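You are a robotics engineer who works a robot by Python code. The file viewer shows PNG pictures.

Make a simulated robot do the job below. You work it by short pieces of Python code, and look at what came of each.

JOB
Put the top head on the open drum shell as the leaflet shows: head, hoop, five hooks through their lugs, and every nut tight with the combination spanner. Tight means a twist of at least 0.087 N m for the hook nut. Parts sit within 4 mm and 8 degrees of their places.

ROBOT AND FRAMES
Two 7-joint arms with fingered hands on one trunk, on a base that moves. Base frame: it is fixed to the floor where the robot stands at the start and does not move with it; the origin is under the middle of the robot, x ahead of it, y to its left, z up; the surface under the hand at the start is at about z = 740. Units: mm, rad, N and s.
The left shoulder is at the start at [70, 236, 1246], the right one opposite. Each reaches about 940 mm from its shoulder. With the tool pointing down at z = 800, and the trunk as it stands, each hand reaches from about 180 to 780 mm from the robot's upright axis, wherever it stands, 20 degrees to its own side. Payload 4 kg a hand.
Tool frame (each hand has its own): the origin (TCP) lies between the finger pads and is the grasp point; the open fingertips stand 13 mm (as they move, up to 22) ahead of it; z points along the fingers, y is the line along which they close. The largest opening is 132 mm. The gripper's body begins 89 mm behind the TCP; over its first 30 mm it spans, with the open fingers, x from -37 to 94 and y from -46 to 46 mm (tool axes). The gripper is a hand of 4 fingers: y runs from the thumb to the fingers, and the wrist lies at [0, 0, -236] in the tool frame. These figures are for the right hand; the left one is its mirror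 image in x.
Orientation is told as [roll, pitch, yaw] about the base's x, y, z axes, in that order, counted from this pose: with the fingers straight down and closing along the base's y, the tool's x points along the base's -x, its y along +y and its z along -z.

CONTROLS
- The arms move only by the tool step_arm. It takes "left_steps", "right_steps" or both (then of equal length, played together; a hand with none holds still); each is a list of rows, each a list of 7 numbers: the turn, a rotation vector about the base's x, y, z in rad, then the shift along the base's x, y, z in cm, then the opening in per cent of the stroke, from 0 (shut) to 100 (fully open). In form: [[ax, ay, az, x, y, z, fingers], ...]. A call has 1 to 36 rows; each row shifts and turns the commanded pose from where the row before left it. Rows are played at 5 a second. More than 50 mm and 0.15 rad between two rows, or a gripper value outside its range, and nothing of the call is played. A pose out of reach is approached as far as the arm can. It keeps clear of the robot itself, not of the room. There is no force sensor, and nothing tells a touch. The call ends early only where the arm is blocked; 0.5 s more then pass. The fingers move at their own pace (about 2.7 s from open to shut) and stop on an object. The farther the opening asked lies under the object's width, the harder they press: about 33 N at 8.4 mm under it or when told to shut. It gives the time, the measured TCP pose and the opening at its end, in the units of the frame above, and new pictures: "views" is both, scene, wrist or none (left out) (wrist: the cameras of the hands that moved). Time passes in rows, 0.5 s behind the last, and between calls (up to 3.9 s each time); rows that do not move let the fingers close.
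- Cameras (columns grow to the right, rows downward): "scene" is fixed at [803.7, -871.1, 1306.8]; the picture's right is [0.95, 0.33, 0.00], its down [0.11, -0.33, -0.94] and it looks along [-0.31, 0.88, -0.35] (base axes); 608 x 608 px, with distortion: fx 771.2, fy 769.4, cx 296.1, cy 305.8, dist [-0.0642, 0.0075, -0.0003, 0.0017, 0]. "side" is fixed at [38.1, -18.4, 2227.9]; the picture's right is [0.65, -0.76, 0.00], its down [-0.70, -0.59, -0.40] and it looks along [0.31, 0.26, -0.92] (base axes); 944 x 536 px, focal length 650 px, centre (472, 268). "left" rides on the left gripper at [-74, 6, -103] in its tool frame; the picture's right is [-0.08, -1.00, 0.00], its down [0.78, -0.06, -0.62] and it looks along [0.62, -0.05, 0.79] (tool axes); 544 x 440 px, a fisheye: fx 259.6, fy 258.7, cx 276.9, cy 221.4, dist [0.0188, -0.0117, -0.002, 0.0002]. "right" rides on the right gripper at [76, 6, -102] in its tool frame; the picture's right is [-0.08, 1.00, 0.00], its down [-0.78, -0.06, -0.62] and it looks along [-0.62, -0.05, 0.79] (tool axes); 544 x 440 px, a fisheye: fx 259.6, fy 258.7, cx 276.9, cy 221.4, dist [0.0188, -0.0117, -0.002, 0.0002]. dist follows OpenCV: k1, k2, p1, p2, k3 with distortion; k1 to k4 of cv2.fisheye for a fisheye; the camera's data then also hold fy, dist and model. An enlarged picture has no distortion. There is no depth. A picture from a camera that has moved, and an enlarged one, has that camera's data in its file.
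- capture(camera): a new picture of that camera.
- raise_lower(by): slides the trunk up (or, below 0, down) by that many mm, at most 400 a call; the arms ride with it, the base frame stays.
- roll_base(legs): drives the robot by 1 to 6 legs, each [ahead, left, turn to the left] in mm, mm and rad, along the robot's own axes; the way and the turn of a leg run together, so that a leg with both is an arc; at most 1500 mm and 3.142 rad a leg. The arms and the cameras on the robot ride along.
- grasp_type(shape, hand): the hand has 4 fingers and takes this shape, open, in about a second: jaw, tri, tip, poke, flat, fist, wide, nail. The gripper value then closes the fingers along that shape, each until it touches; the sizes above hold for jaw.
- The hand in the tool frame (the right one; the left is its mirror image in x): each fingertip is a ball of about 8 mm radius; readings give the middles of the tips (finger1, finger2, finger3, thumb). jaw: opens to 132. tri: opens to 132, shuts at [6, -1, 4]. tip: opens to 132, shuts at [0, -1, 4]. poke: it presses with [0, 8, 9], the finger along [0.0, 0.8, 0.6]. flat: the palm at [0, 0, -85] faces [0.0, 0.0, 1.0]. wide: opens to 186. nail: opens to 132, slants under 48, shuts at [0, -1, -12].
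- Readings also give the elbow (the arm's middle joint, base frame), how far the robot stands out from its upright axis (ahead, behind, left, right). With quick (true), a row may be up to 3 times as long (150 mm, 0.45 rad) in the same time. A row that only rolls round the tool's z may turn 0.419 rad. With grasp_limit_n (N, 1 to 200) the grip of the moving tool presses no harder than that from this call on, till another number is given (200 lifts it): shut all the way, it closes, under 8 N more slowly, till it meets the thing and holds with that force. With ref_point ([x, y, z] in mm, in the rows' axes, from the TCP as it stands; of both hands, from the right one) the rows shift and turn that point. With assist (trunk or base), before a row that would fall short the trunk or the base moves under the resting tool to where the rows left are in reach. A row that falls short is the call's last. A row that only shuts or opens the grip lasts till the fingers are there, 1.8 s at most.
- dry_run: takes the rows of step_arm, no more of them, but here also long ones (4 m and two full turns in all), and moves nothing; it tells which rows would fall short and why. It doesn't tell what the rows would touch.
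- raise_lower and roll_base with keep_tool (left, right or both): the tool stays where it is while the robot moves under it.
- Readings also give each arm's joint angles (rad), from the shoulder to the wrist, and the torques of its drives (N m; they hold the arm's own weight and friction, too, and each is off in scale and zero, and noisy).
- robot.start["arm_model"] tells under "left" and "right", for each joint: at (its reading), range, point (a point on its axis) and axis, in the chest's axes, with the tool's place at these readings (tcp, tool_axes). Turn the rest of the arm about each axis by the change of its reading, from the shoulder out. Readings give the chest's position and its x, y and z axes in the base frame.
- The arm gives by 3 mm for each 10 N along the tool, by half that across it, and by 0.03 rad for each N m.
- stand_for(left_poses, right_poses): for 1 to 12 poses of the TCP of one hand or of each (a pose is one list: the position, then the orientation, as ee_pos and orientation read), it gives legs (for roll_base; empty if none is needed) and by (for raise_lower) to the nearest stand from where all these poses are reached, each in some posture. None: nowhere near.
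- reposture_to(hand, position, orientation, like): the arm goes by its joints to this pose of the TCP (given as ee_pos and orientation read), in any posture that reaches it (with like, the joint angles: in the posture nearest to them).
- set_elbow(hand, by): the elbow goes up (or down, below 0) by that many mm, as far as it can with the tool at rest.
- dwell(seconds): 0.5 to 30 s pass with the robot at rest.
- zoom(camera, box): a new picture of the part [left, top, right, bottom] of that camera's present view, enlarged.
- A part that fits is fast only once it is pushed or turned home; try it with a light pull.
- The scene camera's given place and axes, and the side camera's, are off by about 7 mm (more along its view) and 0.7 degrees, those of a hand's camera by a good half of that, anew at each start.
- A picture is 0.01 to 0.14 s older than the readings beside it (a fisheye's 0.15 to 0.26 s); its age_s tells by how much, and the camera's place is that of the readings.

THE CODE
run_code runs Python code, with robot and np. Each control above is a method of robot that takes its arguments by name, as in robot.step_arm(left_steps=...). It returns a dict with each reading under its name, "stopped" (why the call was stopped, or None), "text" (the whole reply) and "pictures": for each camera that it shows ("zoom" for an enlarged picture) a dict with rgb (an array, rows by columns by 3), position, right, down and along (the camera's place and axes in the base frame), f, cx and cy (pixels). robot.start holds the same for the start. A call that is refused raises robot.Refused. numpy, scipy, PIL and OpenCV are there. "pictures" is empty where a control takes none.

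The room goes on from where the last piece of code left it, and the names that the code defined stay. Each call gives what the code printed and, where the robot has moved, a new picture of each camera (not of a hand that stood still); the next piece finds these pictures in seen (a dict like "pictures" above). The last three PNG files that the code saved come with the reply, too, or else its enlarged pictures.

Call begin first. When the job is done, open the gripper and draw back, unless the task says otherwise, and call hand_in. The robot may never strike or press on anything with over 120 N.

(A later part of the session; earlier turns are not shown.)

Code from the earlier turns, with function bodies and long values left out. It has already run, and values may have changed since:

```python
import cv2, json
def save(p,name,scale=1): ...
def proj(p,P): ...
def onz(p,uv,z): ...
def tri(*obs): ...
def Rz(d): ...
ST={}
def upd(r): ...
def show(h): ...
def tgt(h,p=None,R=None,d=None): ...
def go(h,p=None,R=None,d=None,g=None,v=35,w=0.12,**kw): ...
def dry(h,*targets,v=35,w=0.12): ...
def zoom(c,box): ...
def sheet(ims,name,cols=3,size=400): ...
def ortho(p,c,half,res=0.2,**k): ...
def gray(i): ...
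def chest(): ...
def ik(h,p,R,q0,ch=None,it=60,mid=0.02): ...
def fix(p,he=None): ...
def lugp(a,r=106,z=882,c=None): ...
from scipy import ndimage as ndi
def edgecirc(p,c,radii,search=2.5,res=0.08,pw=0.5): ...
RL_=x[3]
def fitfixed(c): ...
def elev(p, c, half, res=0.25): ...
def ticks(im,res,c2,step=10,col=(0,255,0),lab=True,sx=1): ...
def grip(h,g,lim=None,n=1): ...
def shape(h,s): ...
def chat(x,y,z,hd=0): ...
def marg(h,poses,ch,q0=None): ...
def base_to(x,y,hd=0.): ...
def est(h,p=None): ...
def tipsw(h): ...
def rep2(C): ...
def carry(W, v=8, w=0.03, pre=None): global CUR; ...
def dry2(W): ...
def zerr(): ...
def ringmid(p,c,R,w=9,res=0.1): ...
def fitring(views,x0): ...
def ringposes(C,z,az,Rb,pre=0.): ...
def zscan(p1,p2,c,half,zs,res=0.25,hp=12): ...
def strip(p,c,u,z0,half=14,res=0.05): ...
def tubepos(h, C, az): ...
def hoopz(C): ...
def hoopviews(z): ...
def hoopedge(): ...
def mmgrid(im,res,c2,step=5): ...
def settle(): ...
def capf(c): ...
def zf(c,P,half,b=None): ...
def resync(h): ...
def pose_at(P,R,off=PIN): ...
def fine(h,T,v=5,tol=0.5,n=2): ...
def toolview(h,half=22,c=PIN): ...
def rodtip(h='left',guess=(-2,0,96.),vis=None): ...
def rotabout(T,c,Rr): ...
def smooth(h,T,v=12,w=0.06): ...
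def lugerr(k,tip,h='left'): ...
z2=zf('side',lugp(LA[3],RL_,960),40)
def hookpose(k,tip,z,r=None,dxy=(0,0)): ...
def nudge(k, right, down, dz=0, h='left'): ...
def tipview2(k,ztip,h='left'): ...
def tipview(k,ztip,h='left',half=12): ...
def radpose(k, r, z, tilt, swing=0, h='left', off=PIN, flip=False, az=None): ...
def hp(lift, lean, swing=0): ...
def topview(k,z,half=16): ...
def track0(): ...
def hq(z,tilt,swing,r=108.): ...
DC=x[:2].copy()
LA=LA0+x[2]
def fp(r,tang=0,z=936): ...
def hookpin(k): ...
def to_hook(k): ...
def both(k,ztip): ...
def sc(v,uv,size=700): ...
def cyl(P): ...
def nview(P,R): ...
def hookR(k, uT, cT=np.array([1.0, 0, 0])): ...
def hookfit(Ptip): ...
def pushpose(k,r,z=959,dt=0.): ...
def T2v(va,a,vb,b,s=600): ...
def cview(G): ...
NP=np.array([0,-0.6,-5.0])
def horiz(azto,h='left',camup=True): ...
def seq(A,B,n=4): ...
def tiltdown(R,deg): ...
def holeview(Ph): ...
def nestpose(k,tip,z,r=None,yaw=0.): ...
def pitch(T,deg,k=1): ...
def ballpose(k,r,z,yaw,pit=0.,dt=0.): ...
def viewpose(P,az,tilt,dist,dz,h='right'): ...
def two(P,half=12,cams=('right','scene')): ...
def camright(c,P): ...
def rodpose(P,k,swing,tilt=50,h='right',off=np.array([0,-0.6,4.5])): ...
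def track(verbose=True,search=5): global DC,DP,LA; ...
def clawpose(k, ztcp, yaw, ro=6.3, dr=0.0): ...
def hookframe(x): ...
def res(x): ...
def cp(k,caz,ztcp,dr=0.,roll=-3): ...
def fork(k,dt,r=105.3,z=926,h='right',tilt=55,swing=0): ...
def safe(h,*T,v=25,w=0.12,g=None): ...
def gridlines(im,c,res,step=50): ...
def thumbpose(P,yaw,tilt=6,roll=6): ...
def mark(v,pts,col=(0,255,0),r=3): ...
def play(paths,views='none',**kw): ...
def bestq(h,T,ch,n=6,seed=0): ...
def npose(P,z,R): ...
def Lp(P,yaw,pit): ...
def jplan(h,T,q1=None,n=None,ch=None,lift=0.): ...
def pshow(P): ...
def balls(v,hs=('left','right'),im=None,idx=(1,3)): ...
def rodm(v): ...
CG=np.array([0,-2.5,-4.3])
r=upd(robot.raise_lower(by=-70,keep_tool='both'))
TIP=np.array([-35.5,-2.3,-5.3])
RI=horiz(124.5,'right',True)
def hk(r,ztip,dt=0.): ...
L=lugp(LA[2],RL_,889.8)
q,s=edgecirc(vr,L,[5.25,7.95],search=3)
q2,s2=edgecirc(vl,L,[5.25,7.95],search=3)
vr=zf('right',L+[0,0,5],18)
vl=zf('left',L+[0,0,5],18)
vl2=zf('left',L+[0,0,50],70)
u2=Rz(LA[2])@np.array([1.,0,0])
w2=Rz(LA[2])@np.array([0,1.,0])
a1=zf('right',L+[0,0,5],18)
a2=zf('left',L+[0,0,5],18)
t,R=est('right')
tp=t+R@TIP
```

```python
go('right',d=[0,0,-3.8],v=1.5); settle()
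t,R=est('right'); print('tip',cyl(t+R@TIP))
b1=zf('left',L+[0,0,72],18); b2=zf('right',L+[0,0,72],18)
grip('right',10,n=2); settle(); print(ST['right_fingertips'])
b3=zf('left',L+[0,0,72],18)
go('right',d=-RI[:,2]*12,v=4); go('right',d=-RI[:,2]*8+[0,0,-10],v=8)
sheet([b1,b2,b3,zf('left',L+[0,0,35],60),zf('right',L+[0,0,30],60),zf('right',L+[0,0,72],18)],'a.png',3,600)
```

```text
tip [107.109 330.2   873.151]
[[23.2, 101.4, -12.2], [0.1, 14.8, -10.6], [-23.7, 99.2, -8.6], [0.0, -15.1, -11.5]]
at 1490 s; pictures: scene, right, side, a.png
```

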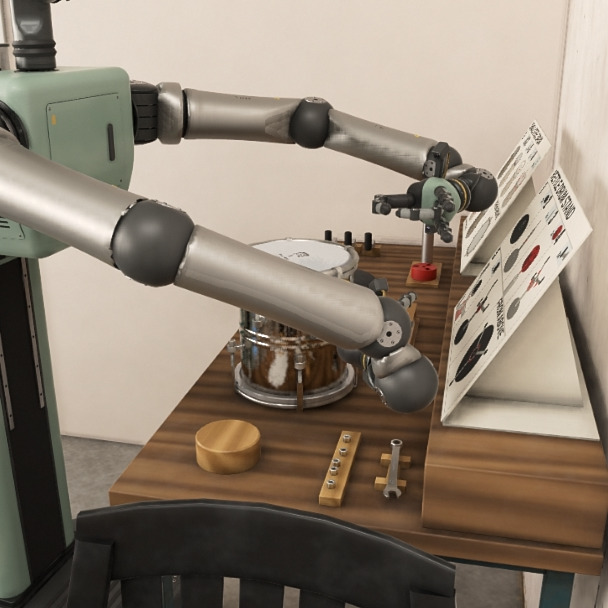

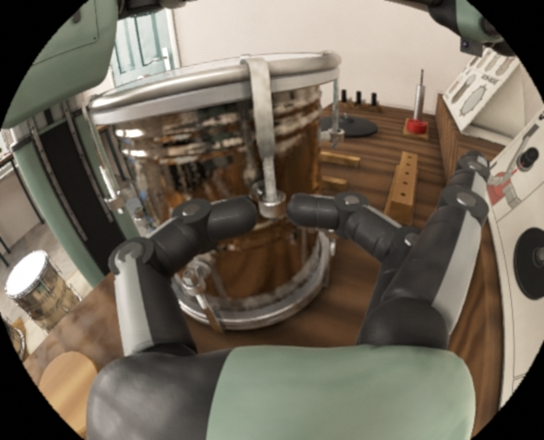

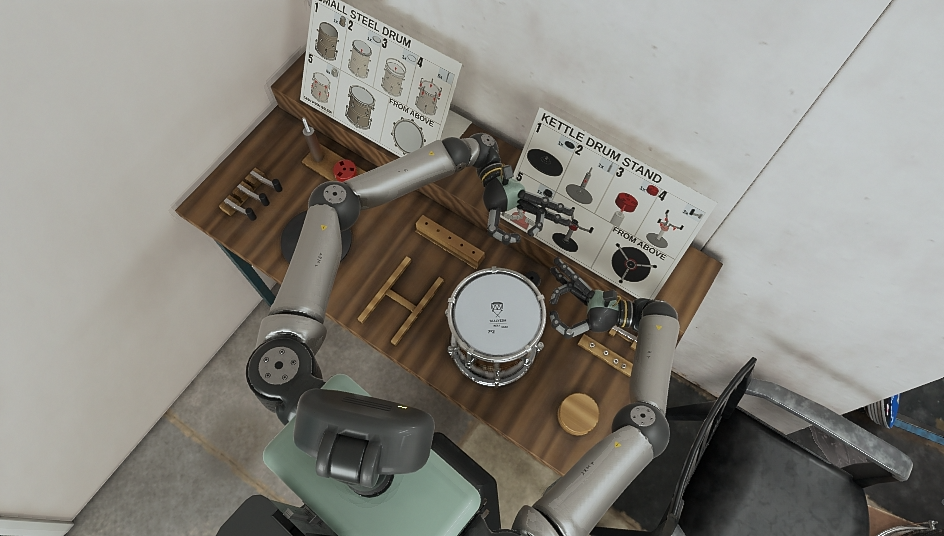

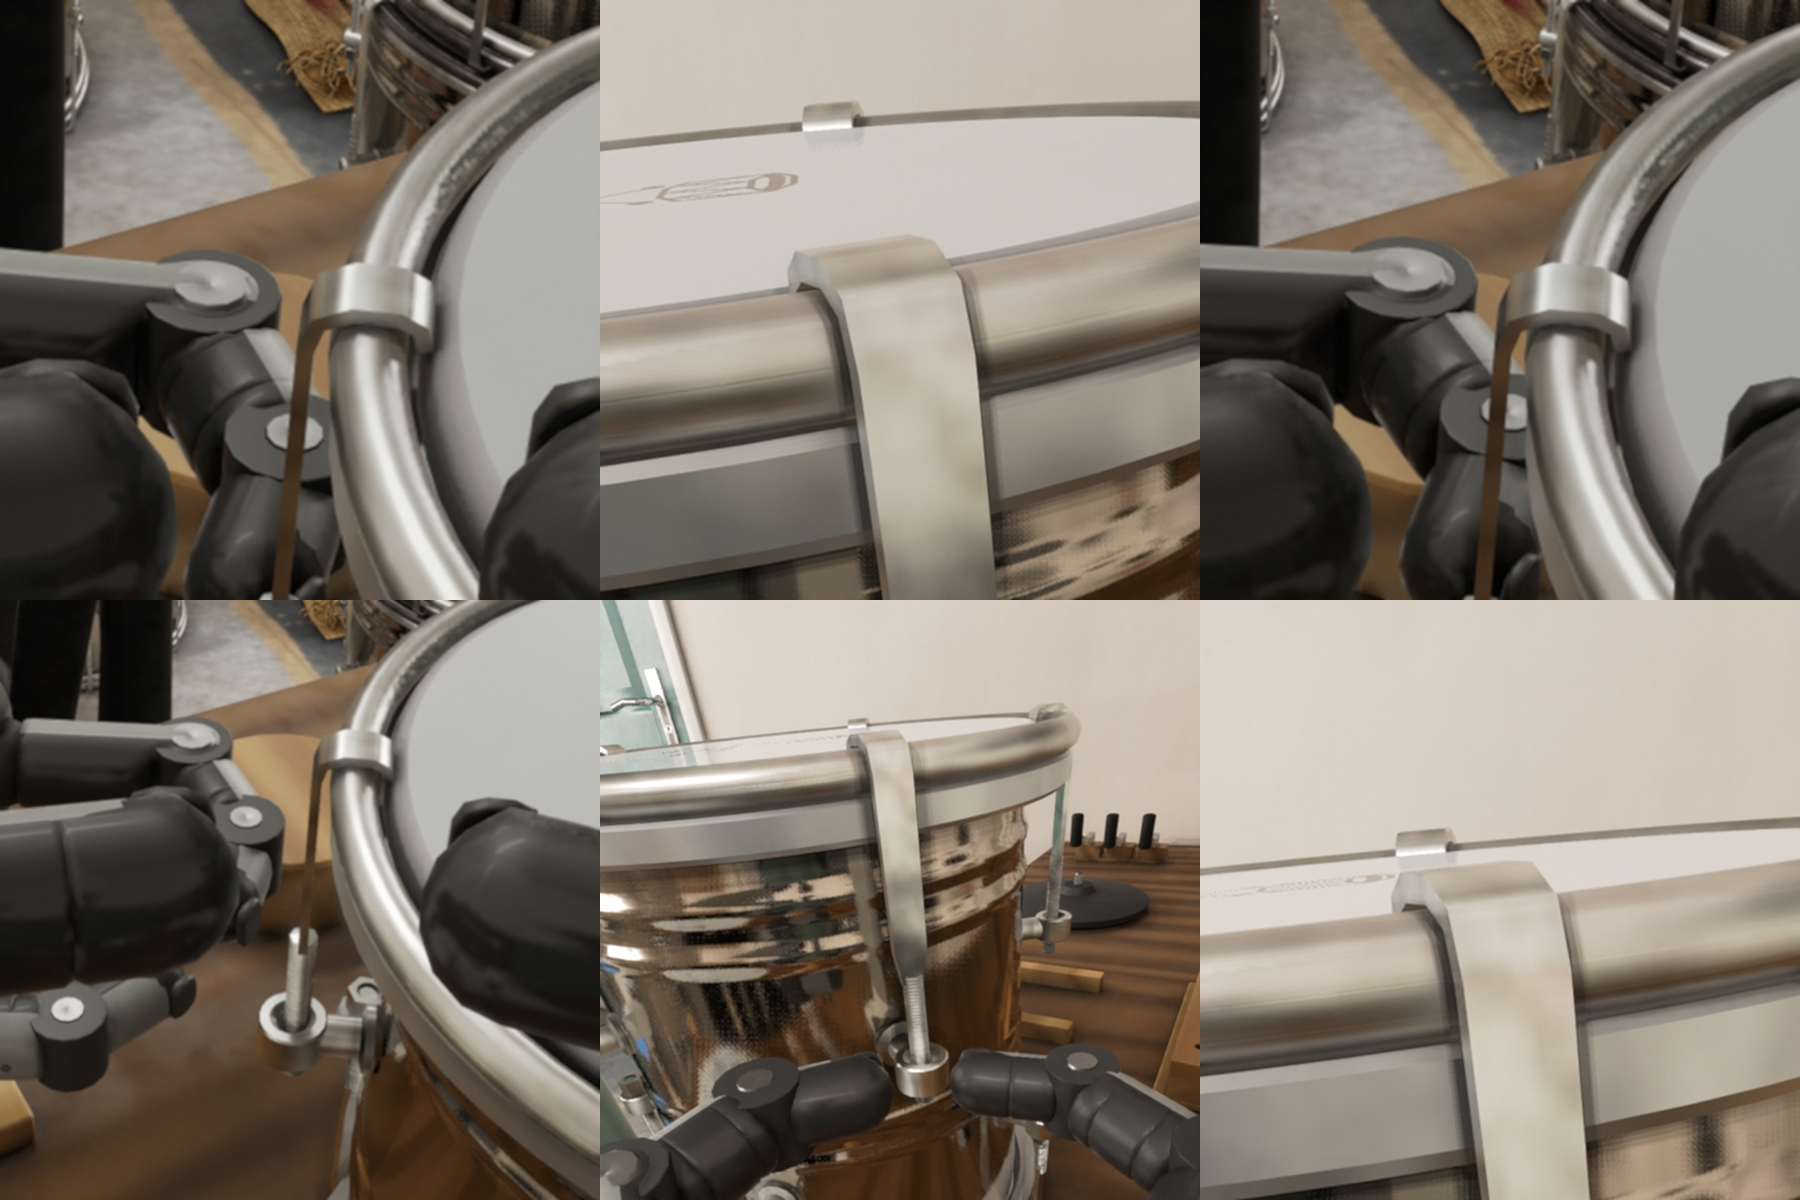

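```python
safe('left',pose_at([500,400,1080],horiz(262,'left',True),NP),pose_at([400,440,1080],horiz(275,'left',True),NP),v=25)
safe('right',tgt('right',d=[0,-8,40]),tgt('right',d=[-5,-15,130]),pose_at([450,70,1050],horiz(100,'right',True),CG),v=20,w=0.08)
track()
ims=[topview(k,965) for k in range(5)]
v=zf('side',[*DC,960],125); ims.append(ortho(v,[*DC,961],120,0.4))
sheet(ims,'a.png',3,600)
```

```text
drum [416.256 228.978   0.483] change [-0.003  0.025  0.004] res 0.03 [0.79, 0.86, 0.92]
at 1498 s; pictures: scene, right, left, side, a.png
```

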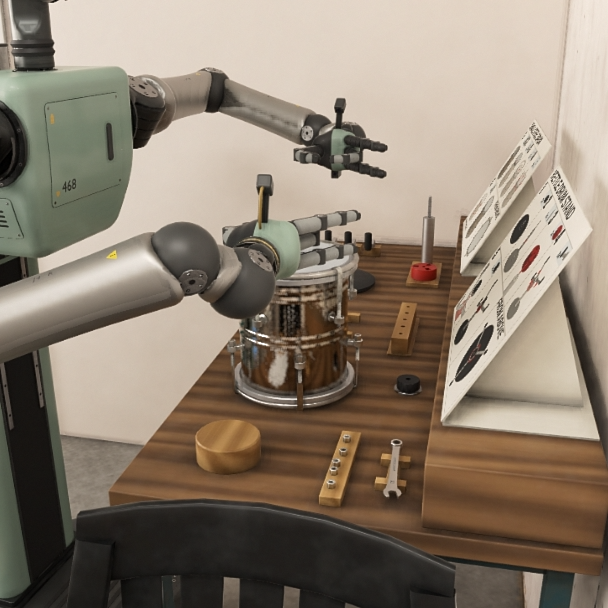

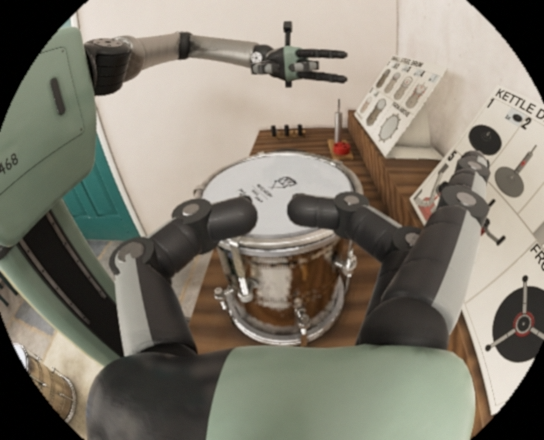

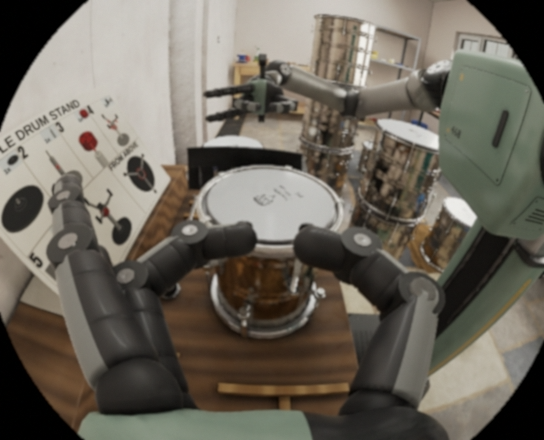

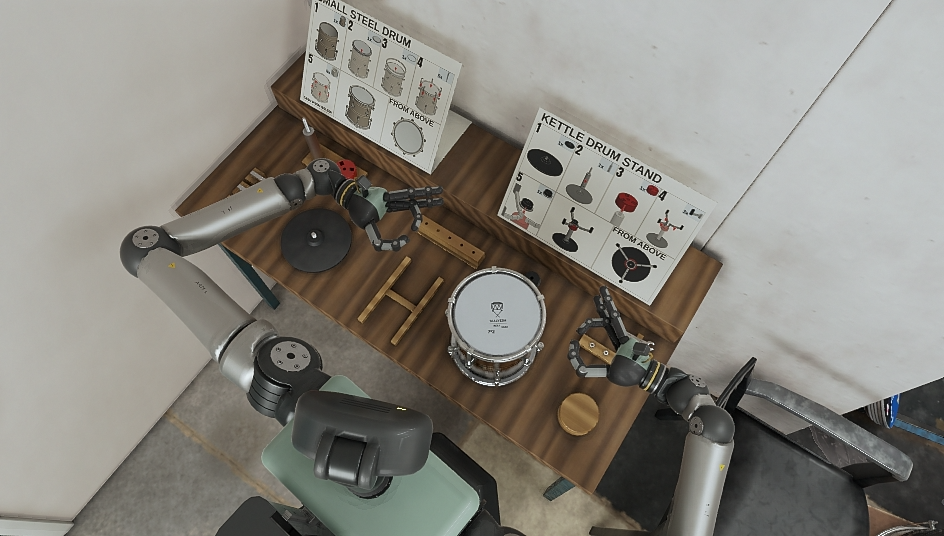

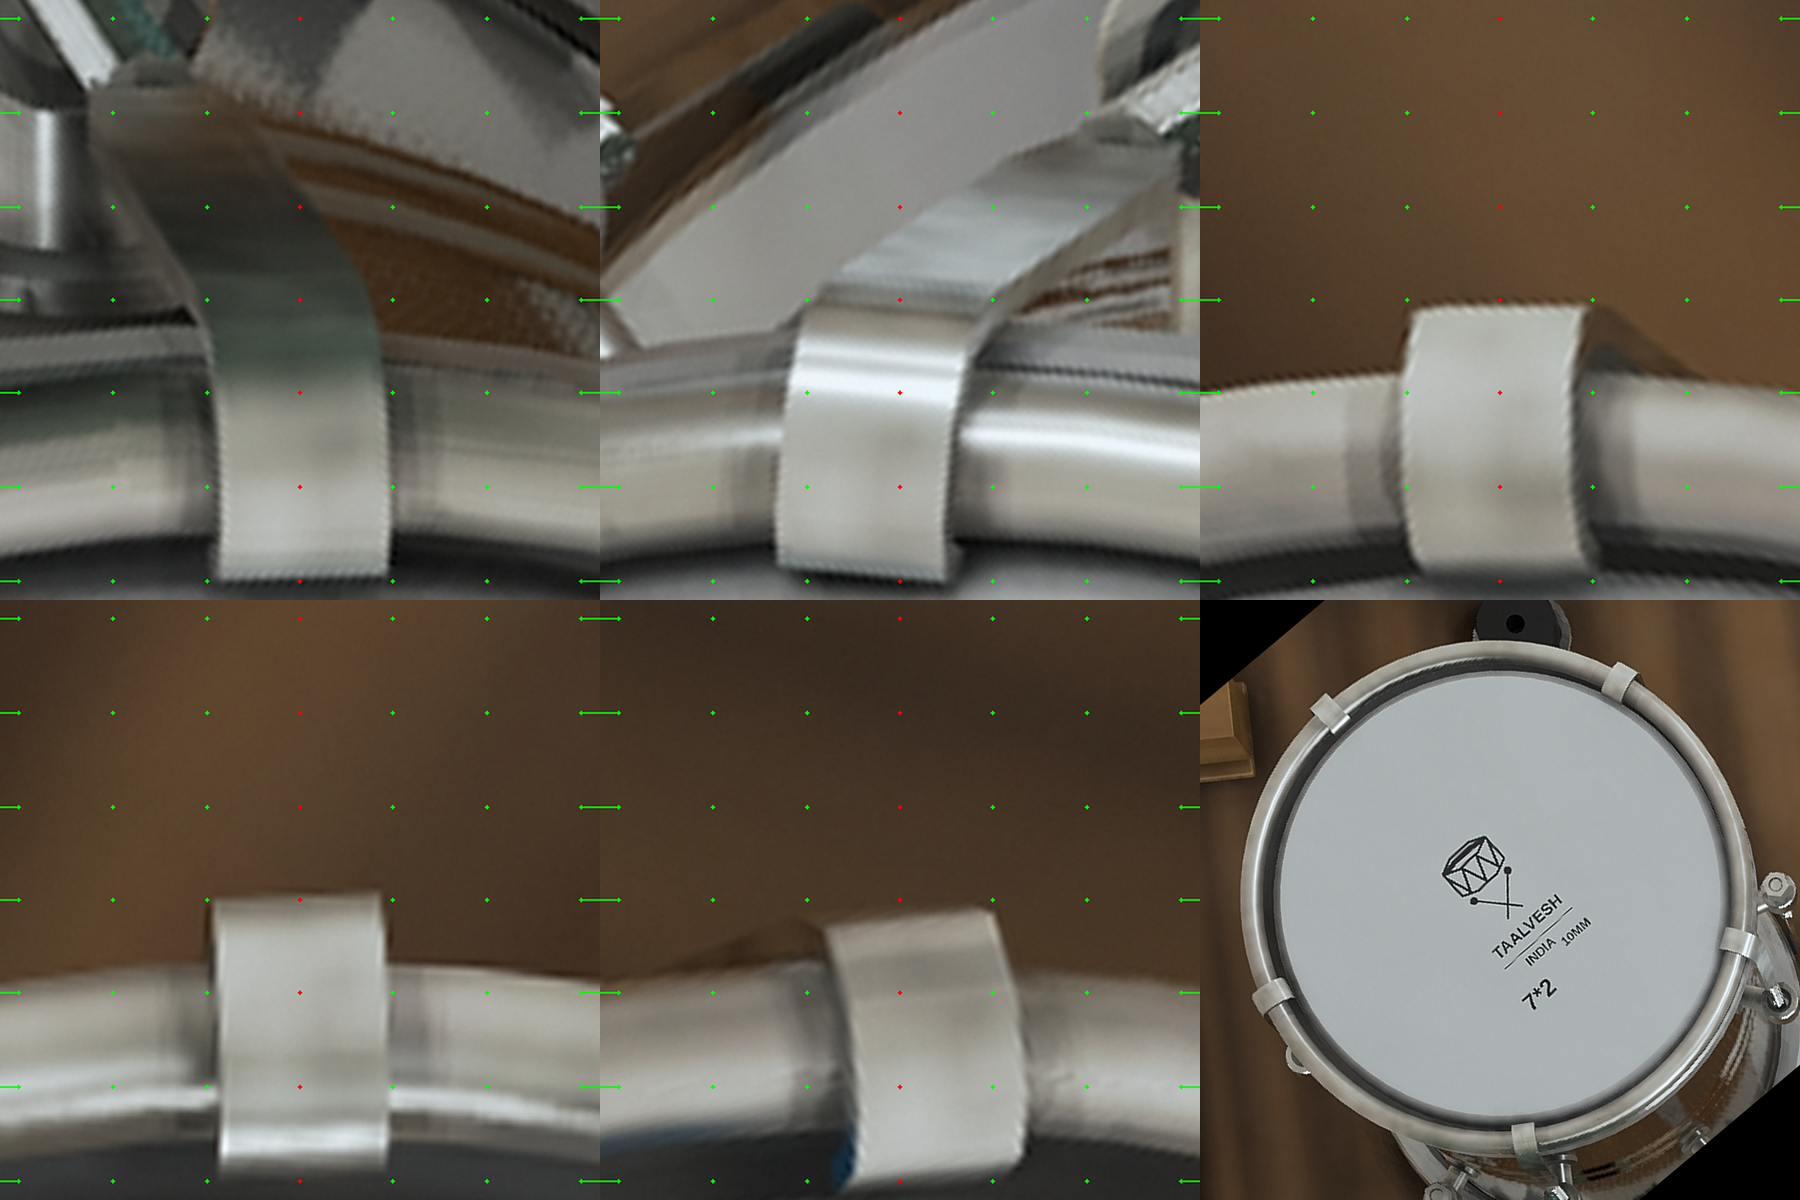

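```python
shape('right','tip'); grip('right',8,5,n=3); settle(); print(ST['right_fingertips'],ST['right_grip_width'])
t,R=est('right'); v=zf('side',t+R@np.array([0,25,-50]),150)
ims=[]
for hx in [10,33]:
    c=t+R@np.array([hx,25,-50.]); im=ortho(v,c,100,0.25,ex=R[:,1],ey=-R[:,2])
    im=im.copy()
    for y in range(-70,130,10):
        for z in range(-150,50,10):
            cv2.circle(im,(int(399.5+(y-25)/0.25),int(399.5-(z+50)/0.25)),2 if (y%50==0 and z%50==0) else 1,(255,0,0) if (y==0 or z==0) else (0,255,0),-1)
    ims.append(im)
sheet(ims,'a.png',2,800)
b=capf('scene'); vs=zf('scene',[562,-10,760],75); vs2=zf('scene',[570.9,-70,758],14); vs3=zf('scene',lugp(LA[1],RL_,878),20)
sheet([vs,vs2,vs3],'b.png',3,600)
```

```text
[[22.6, 102.7, -11.7], [0.4, 12.4, 5.6], [-23.2, 98.2, -8.7], [0.2, -15.5, 2.7]] 11.3
at 1504 s; pictures: scene, side, a.png, b.png
```

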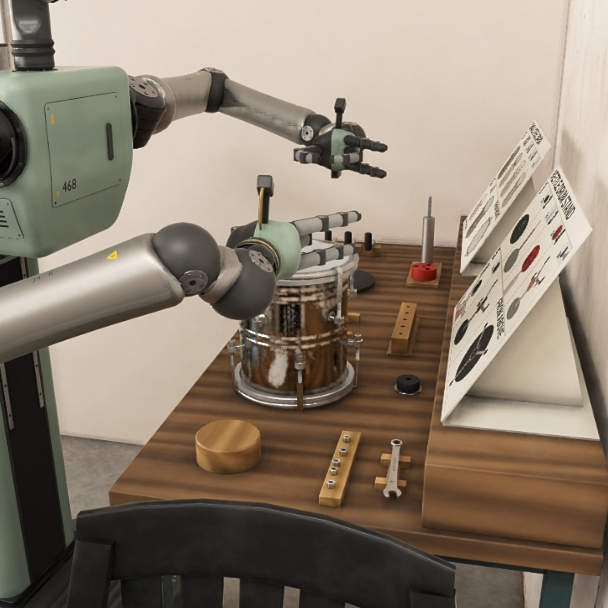

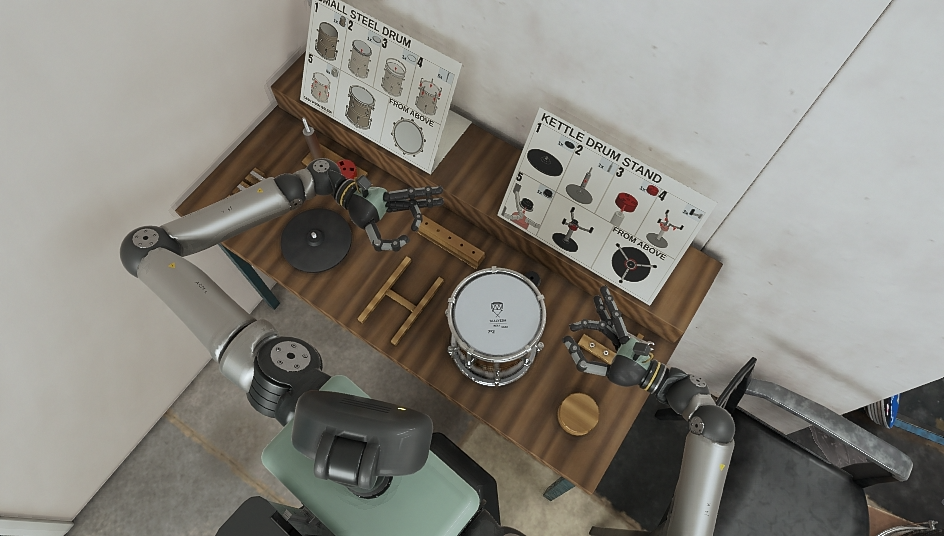

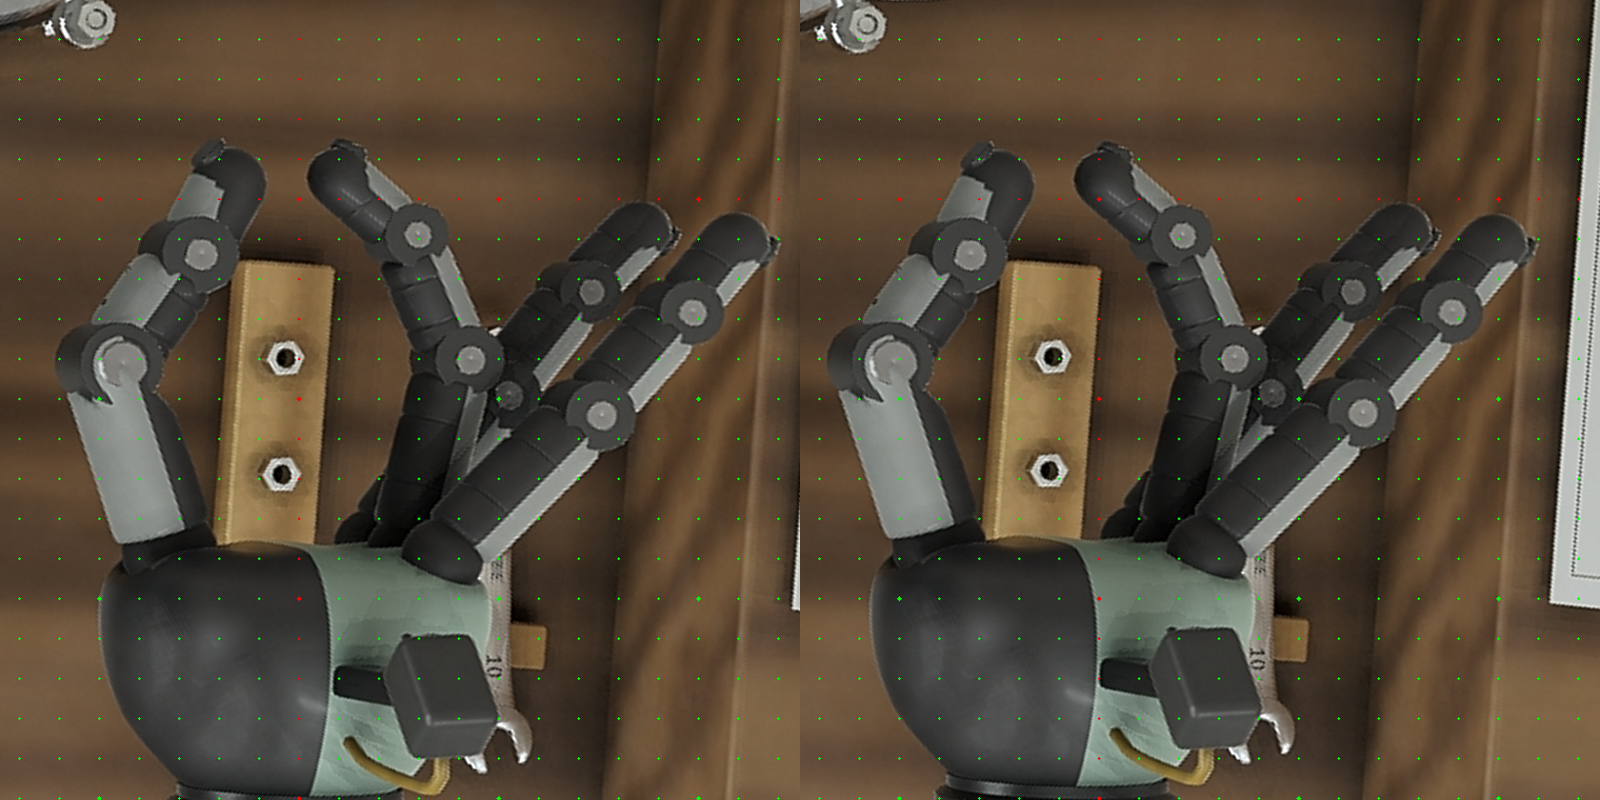

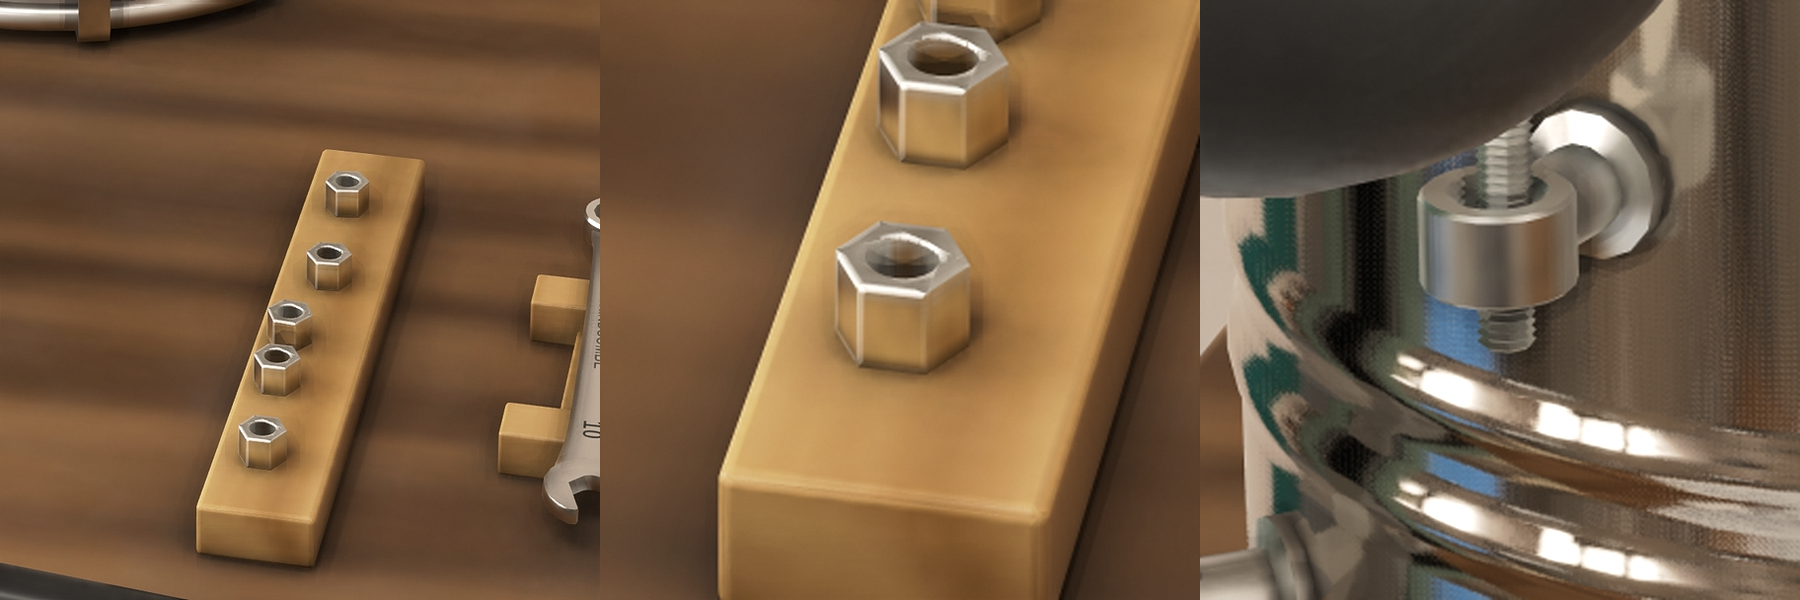

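```python
a=capf('scene'); b=capf('side')
print('chair',tri((a,[455,537]),(b,[753,358])))
# swing the right hand back to camera-under, above the table's right end
TR=rodpose([500,-40,960],1,5,45,'right')
q1=ik('right',*TR,[0.3,0.8,-0.4,1.7,-1.1,0.1,-1.0])[0]; print(q1.round(2))
P=jplan('right',TR,q1,lift=30); pshow(P[::2]); print(dry('right',*P))
```

```text
chair (array([ 742.465, -245.528,  841.624]), [5.8, 5.8])
[ 1.59  1.15 -1.48  1.81 -1.05  0.55 -0.6 ]
[ 453.   77. 1052.] z [-0.18  0.98 -0.06] x [-0.22  0.02  0.97] wrist [ 494. -154. 1066.]
[ 456.   77. 1050.] z [-0.17  0.97 -0.19] x [-0.62  0.04  0.78] wrist [ 496. -151. 1093.]
[ 462.   69. 1042.] z [-0.15  0.94 -0.3 ] x [-0.9   0.    0.44] wrist [ 496. -153. 1114.]
[ 470.   54. 1030.] z [-0.11  0.9  -0.42] x [-0.99 -0.1   0.03] wrist [ 495. -159. 1128.]
[ 478.   33. 1015.] z [-0.06  0.86 -0.51] x [-0.9  -0.27 -0.34] wrist [ 493. -169. 1136.]
[487.   6. 996.] z [-0.01  0.8  -0.6 ] x [-0.64 -0.47 -0.61] wrist [ 489. -183. 1138.]
[495. -26. 975.] z [ 0.05  0.74 -0.68] x [-0.28 -0.64 -0.72] wrist [ 483. -200. 1134.]
every row is in reach
right fingertips at the last pose, as now bent (base frame): [[394.0, -57.0, 953.0], [486.0, -39.0, 958.0], [402.0, -22.0, 983.0], [514.0, -43.0, 959.0]]
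at 1504 s; pictures: scene, side
```

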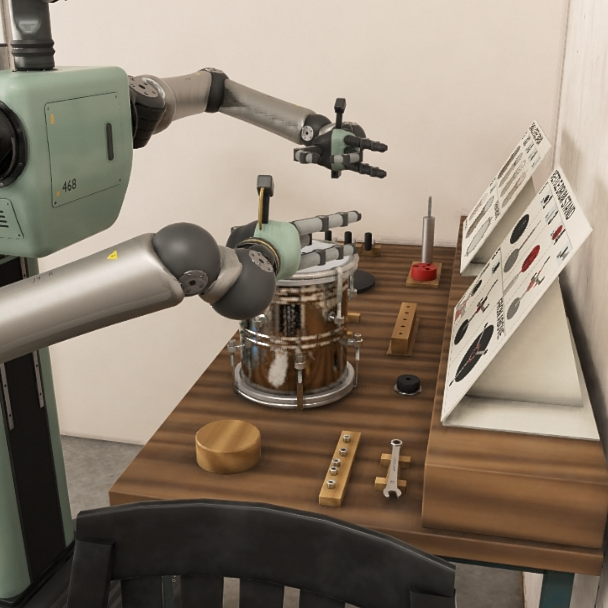

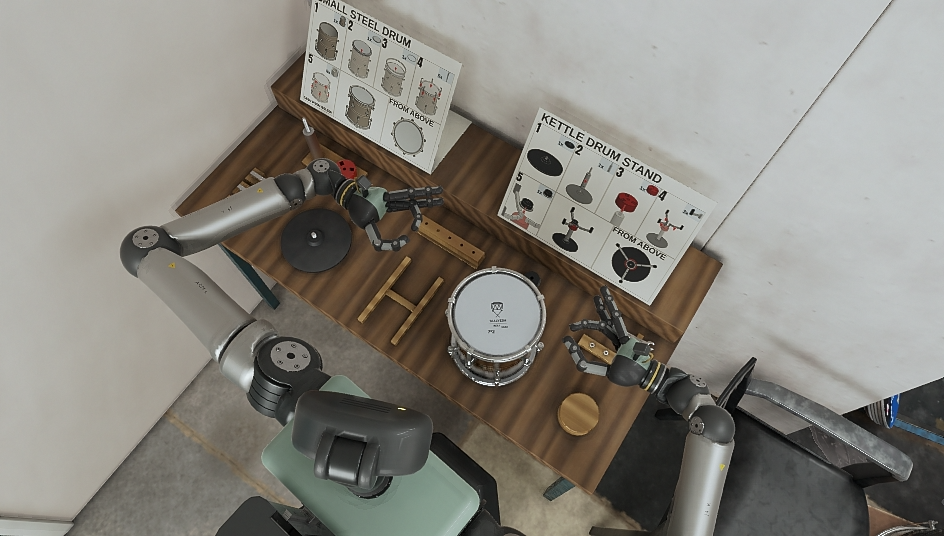

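```python
for t in P: go('right',*t,v=35,w=0.13)
safe('right',rodpose([330,0,1000],1,-25,45,'right'),v=30)
a=capf('scene'); b=capf('side')
z1=fix(zoom('side',[640,330,860,536])); save(z1,'a.png',1)
z2=fix(zoom('scene',[50,440,480,608])); save(z2,'b.png',1.5); print(z1['rgb'].shape,z2['rgb'].shape)
v=zf('side',[590,-10,760],95); c=np.array([590,-10,762.8]); save(gridlines(ortho(v,c,85,0.15),c,0.15,10),'c.png')
```

```text
right hand would fall short: row 1 (row 1: joint 4 at its end (1 is at the shoulder); short by 54.0 mm and 0.157 rad; the last pose is in reach with the trunk moved by -200.0 mm; with assist the robot looks for a place from which the rows are in reach)
right fingertips at the last pose, as now bent (base frame): [[230.0, 39.0, 993.0], [319.0, 7.0, 998.0], [249.0, 64.0, 1026.0], [340.0, -10.0, 999.0]]
Traceback (most recent call last):
  File "code207", line 2, in <module>
    safe('right',rodpose([330,0,1000],1,-25,45,'right'),v=30)
    ~~~~^^^^^^^^^^^^^^^^^^^^^^^^^^^^^^^^^^^^^^^^^^^^^^^^^^^^^
  File "code168", line 3, in safe
    assert ok(h,*T),'not reachable'
           ~~^^^^^^
AssertionError: not reachable
at 1516 s; pictures: scene, right, side
```

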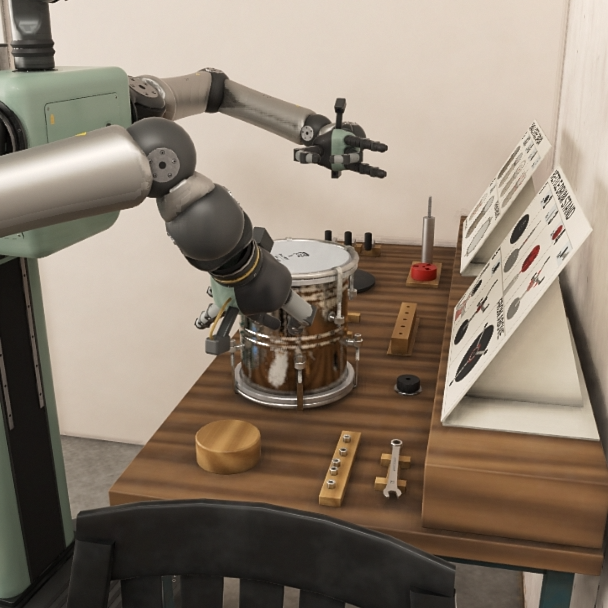

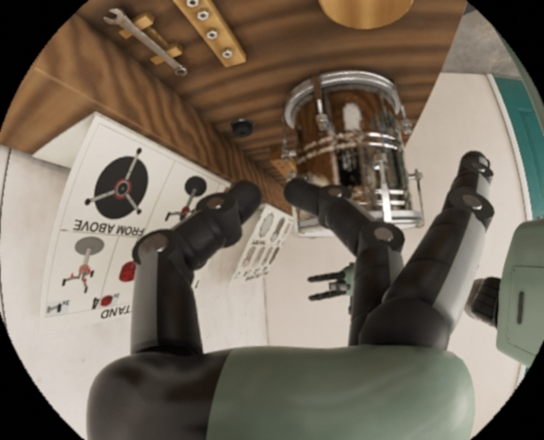

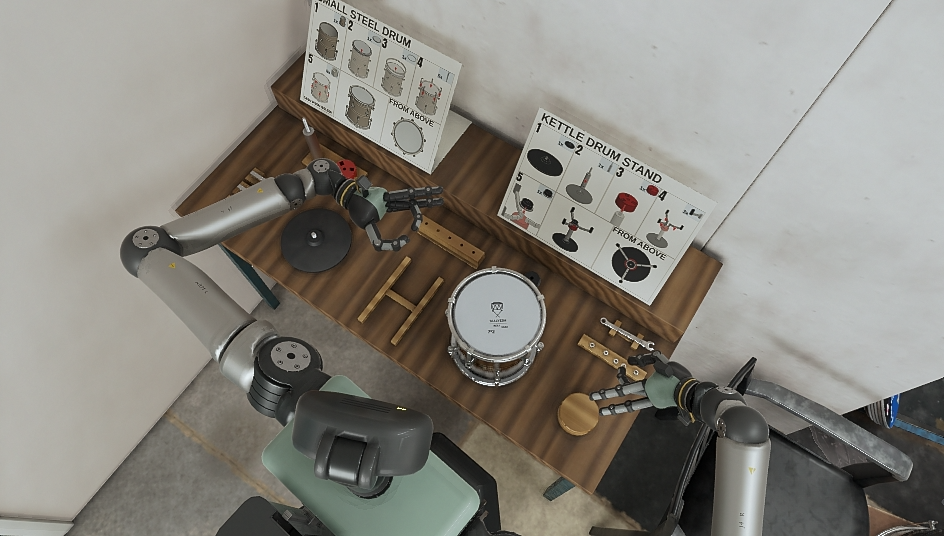

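```python
a=capf('scene'); b=capf('side')
sil=np.array([(78,512),(130,503),(200,499),(300,507),(400,524),(455,537)],float)
for uv in [(750,361),(735,382),(720,405),(707,432),(696,462),(688,495),(684,520)]:
    best=None
    for z in np.arange(780,1000,1.):
        P_=onz(b,uv,z)[0]; u=proj(a,P_)[0]; e=abs(np.interp(u[0],sil[:,0],sil[:,1])-u[1])
        if best is None or e<best[0]: best=(e,P_,u)
    print(uv,best[1].round(0),best[2].round(0))
q0=[0.6,0.8,-0.7,1.7,-1.1,0.1,-1.0]
def mg(h,poses,ch,q0):
    out=[]
    for p,R in poses:
        q,e,m=ik(h,p,R,q0,ch,it=70); out.append(m if e<1 else -e/100)
    return out
PR=[rodpose(lugp(LA[1],RL_,868),1,s,50) for s in (-20,10,42)]+[rodpose([571,-70,763],1,s,45) for s in (-10,25)]+[rodpose([559,46,763],1,s,45) for s in (-10,25)]+[rodpose([480,40,900],1,0,45)]
for bx,by,bz in [(-113,250,1349),(-113,160,1250),(-113,200,1200),(-80,160,1250),(-80,200,1200),(-80,160,1160),(-130,130,1200),(-60,220,1230)]:
    print(bx,by,bz,np.round(mg('right',PR,chat(bx,by,bz),q0),2))
```

```text
(750, 361) [ 724. -245.  846.] [431. 531.]
(735, 382) [ 662. -244.  846.] [369. 519.]
(720, 405) [ 598. -246.  846.] [307. 508.]
(707, 432) [ 532. -255.  844.] [244. 503.]
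(696, 462) [ 465. -270.  843.] [179. 500.]
(688, 495) [ 401. -294.  837.] [115. 505.]
(684, 520) [ 356. -315.  832.] [ 68. 512.]
-113 250 1349 [ 0.69  0.57  0.43 -0.3  -1.42  0.43 -0.85  0.54]
-113 160 1250 [ 0.46  0.57  0.46  0.55 -0.49  0.57 -0.11  0.53]
-113 200 1200 [ 0.37  0.55  0.44  0.53 -0.34  0.55  0.26  0.51]
-80 160 1250 [ 0.37  0.57  0.48  0.56 -0.16  0.59  0.43  0.53]
-80 200 1200 [0.26 0.55 0.45 0.54 0.17 0.56 0.53 0.51]
-80 160 1160 [0.21 0.51 0.47 0.54 0.3  0.55 0.46 0.51]
-130 130 1200 [ 0.45  0.56  0.47  0.53 -0.32  0.55 -0.02  0.53]
-60 220 1230 [0.26 0.55 0.45 0.55 0.18 0.58 0.53 0.51]
at 1517 s; pictures: scene, side
```

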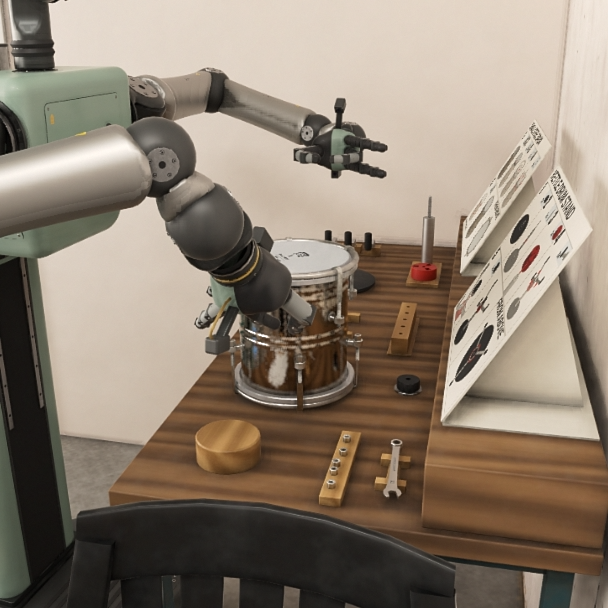

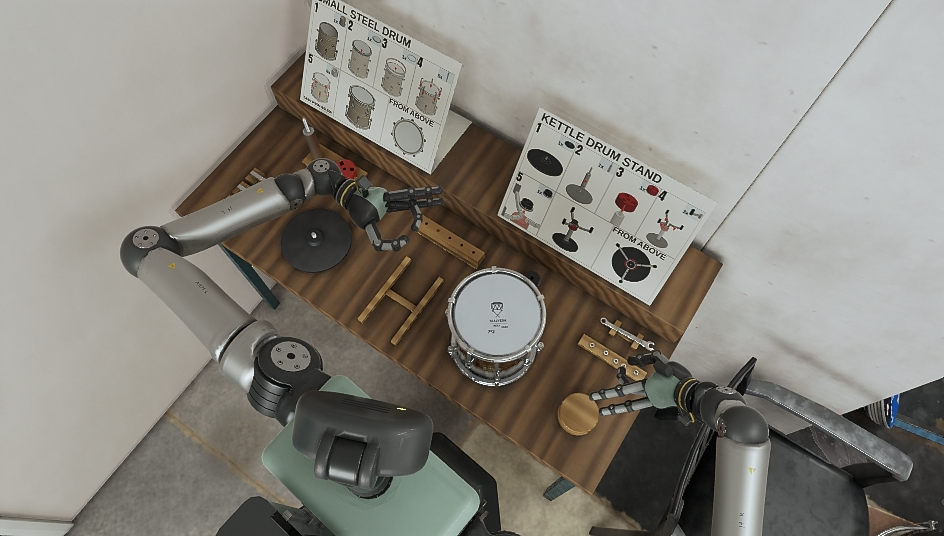

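```python
r=upd(robot.roll_base(legs=[[-52,0,0]],keep_tool='both')); print(r['stopped'],ST['robot x, y, heading'])
r=upd(robot.raise_lower(by=70,keep_tool='both')); print(r['stopped'],ST['chest position']); resync('left'); resync('right')
safe('right',rodpose([400,-10,960],1,0,45),v=25)
v=zf('side',[590,-10,760],95); c=np.array([590,-10,762.8]); save(gridlines(ortho(v,c,85,0.15),c,0.15,10),'a.png')
def hexfit(v,c,search=3.,res=0.08,af=10.):
    # fit the outline of a hexagon's top face and its hole; returns centre, heading of a flat's normal (0..60)
    I=ndi.gaussian_filter(gray(ortho(v,c,af*0.6+search+1,res)),2); gy,gx=np.gradient(I); n=(I.shape[0]-1)/2
    s=np.arange(-search/res,search/res+.1,2.); SX,SY=np.meshgrid(s,s); best=(-1,)
    a=np.linspace(0,2*np.pi,24,endpoint=False); X=n+SX[...,None]+3.0/res*np.cos(a); Y=n+SY[...,None]+3.0/res*np.sin(a)
    hole=(np.abs(ndi.map_coordinates(gx,[Y,X],order=1)*np.cos(a)+ndi.map_coordinates(gy,[Y,X],order=1)*np.sin(a))**0.5).mean(-1)
    for th in np.arange(0,60,2.):
        A=np.radians(th+60*np.arange(6)); nx=np.repeat(-np.sin(A),5); ny=np.repeat(-np.cos(A),5); tt=np.tile(np.linspace(-2.3,2.3,5),6)
        X=n+SX[...,None]+((af/2-0.2)*nx-tt*ny)/res; Y=n+SY[...,None]+((af/2-0.2)*ny+tt*nx)/res
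        g=ndi.map_coordinates(gx,[Y,X],order=1)*nx+ndi.map_coordinates(gy,[Y,X],order=1)*ny
        tot=(np.abs(g)**0.5).mean(-1)+0.6*hole; j,i=np.unravel_index(tot.argmax(),tot.shape)
        if tot[j,i]>best[0]: best=(tot[j,i],th,np.array(c,float)+[-SY[j,i]*res,-SX[j,i]*res,0])
    return best[2],best[1],best[0]
def hexdraw(v,c,th,half=12,af=10.):
    res=half/200; im=ortho(v,c,half,res).copy(); n=(im.shape[0]-1)/2
    A=np.radians(th+30+60*np.arange(6)); P_=np.c_[n-np.sin(A)*af/2/0.866/res,n-np.cos(A)*af/2/0.866/res]
    cv2.polylines(im,[np.round(P_*16).astype(np.int32)],True,(0,255,0),1,cv2.LINE_AA,4); return im
NU=[(570.9,-70.0),(565.2,-39.1),(562.6,-19.1),(564.1,10.5),(558.8,46.4)]; NS=[]; ims=[]
for n_ in NU:
    c=np.array([*n_,762.8]); v=zf('side',c,20); q,th,s=hexfit(v,c); NS.append((q,th)); print(q,th,round(s,2)); ims.append(hexdraw(v,q,th))
sheet(ims,'b.png',5,360)
```

```text
None [-87.6, 159.1, -0.003]
None [-83.9, 158.9, 1229.4]
[571.34 -70.04 762.8 ] 38.0 5.32
[565.8  -39.14 762.8 ] 36.0 5.2
[563.04 -18.98 762.8 ] 30.0 5.36
[564.54  10.62 762.8 ] 42.0 5.26
[559.24  46.68 762.8 ] 46.0 5.3
at 1523 s; pictures: scene, right, left, side, a.png, b.png
```

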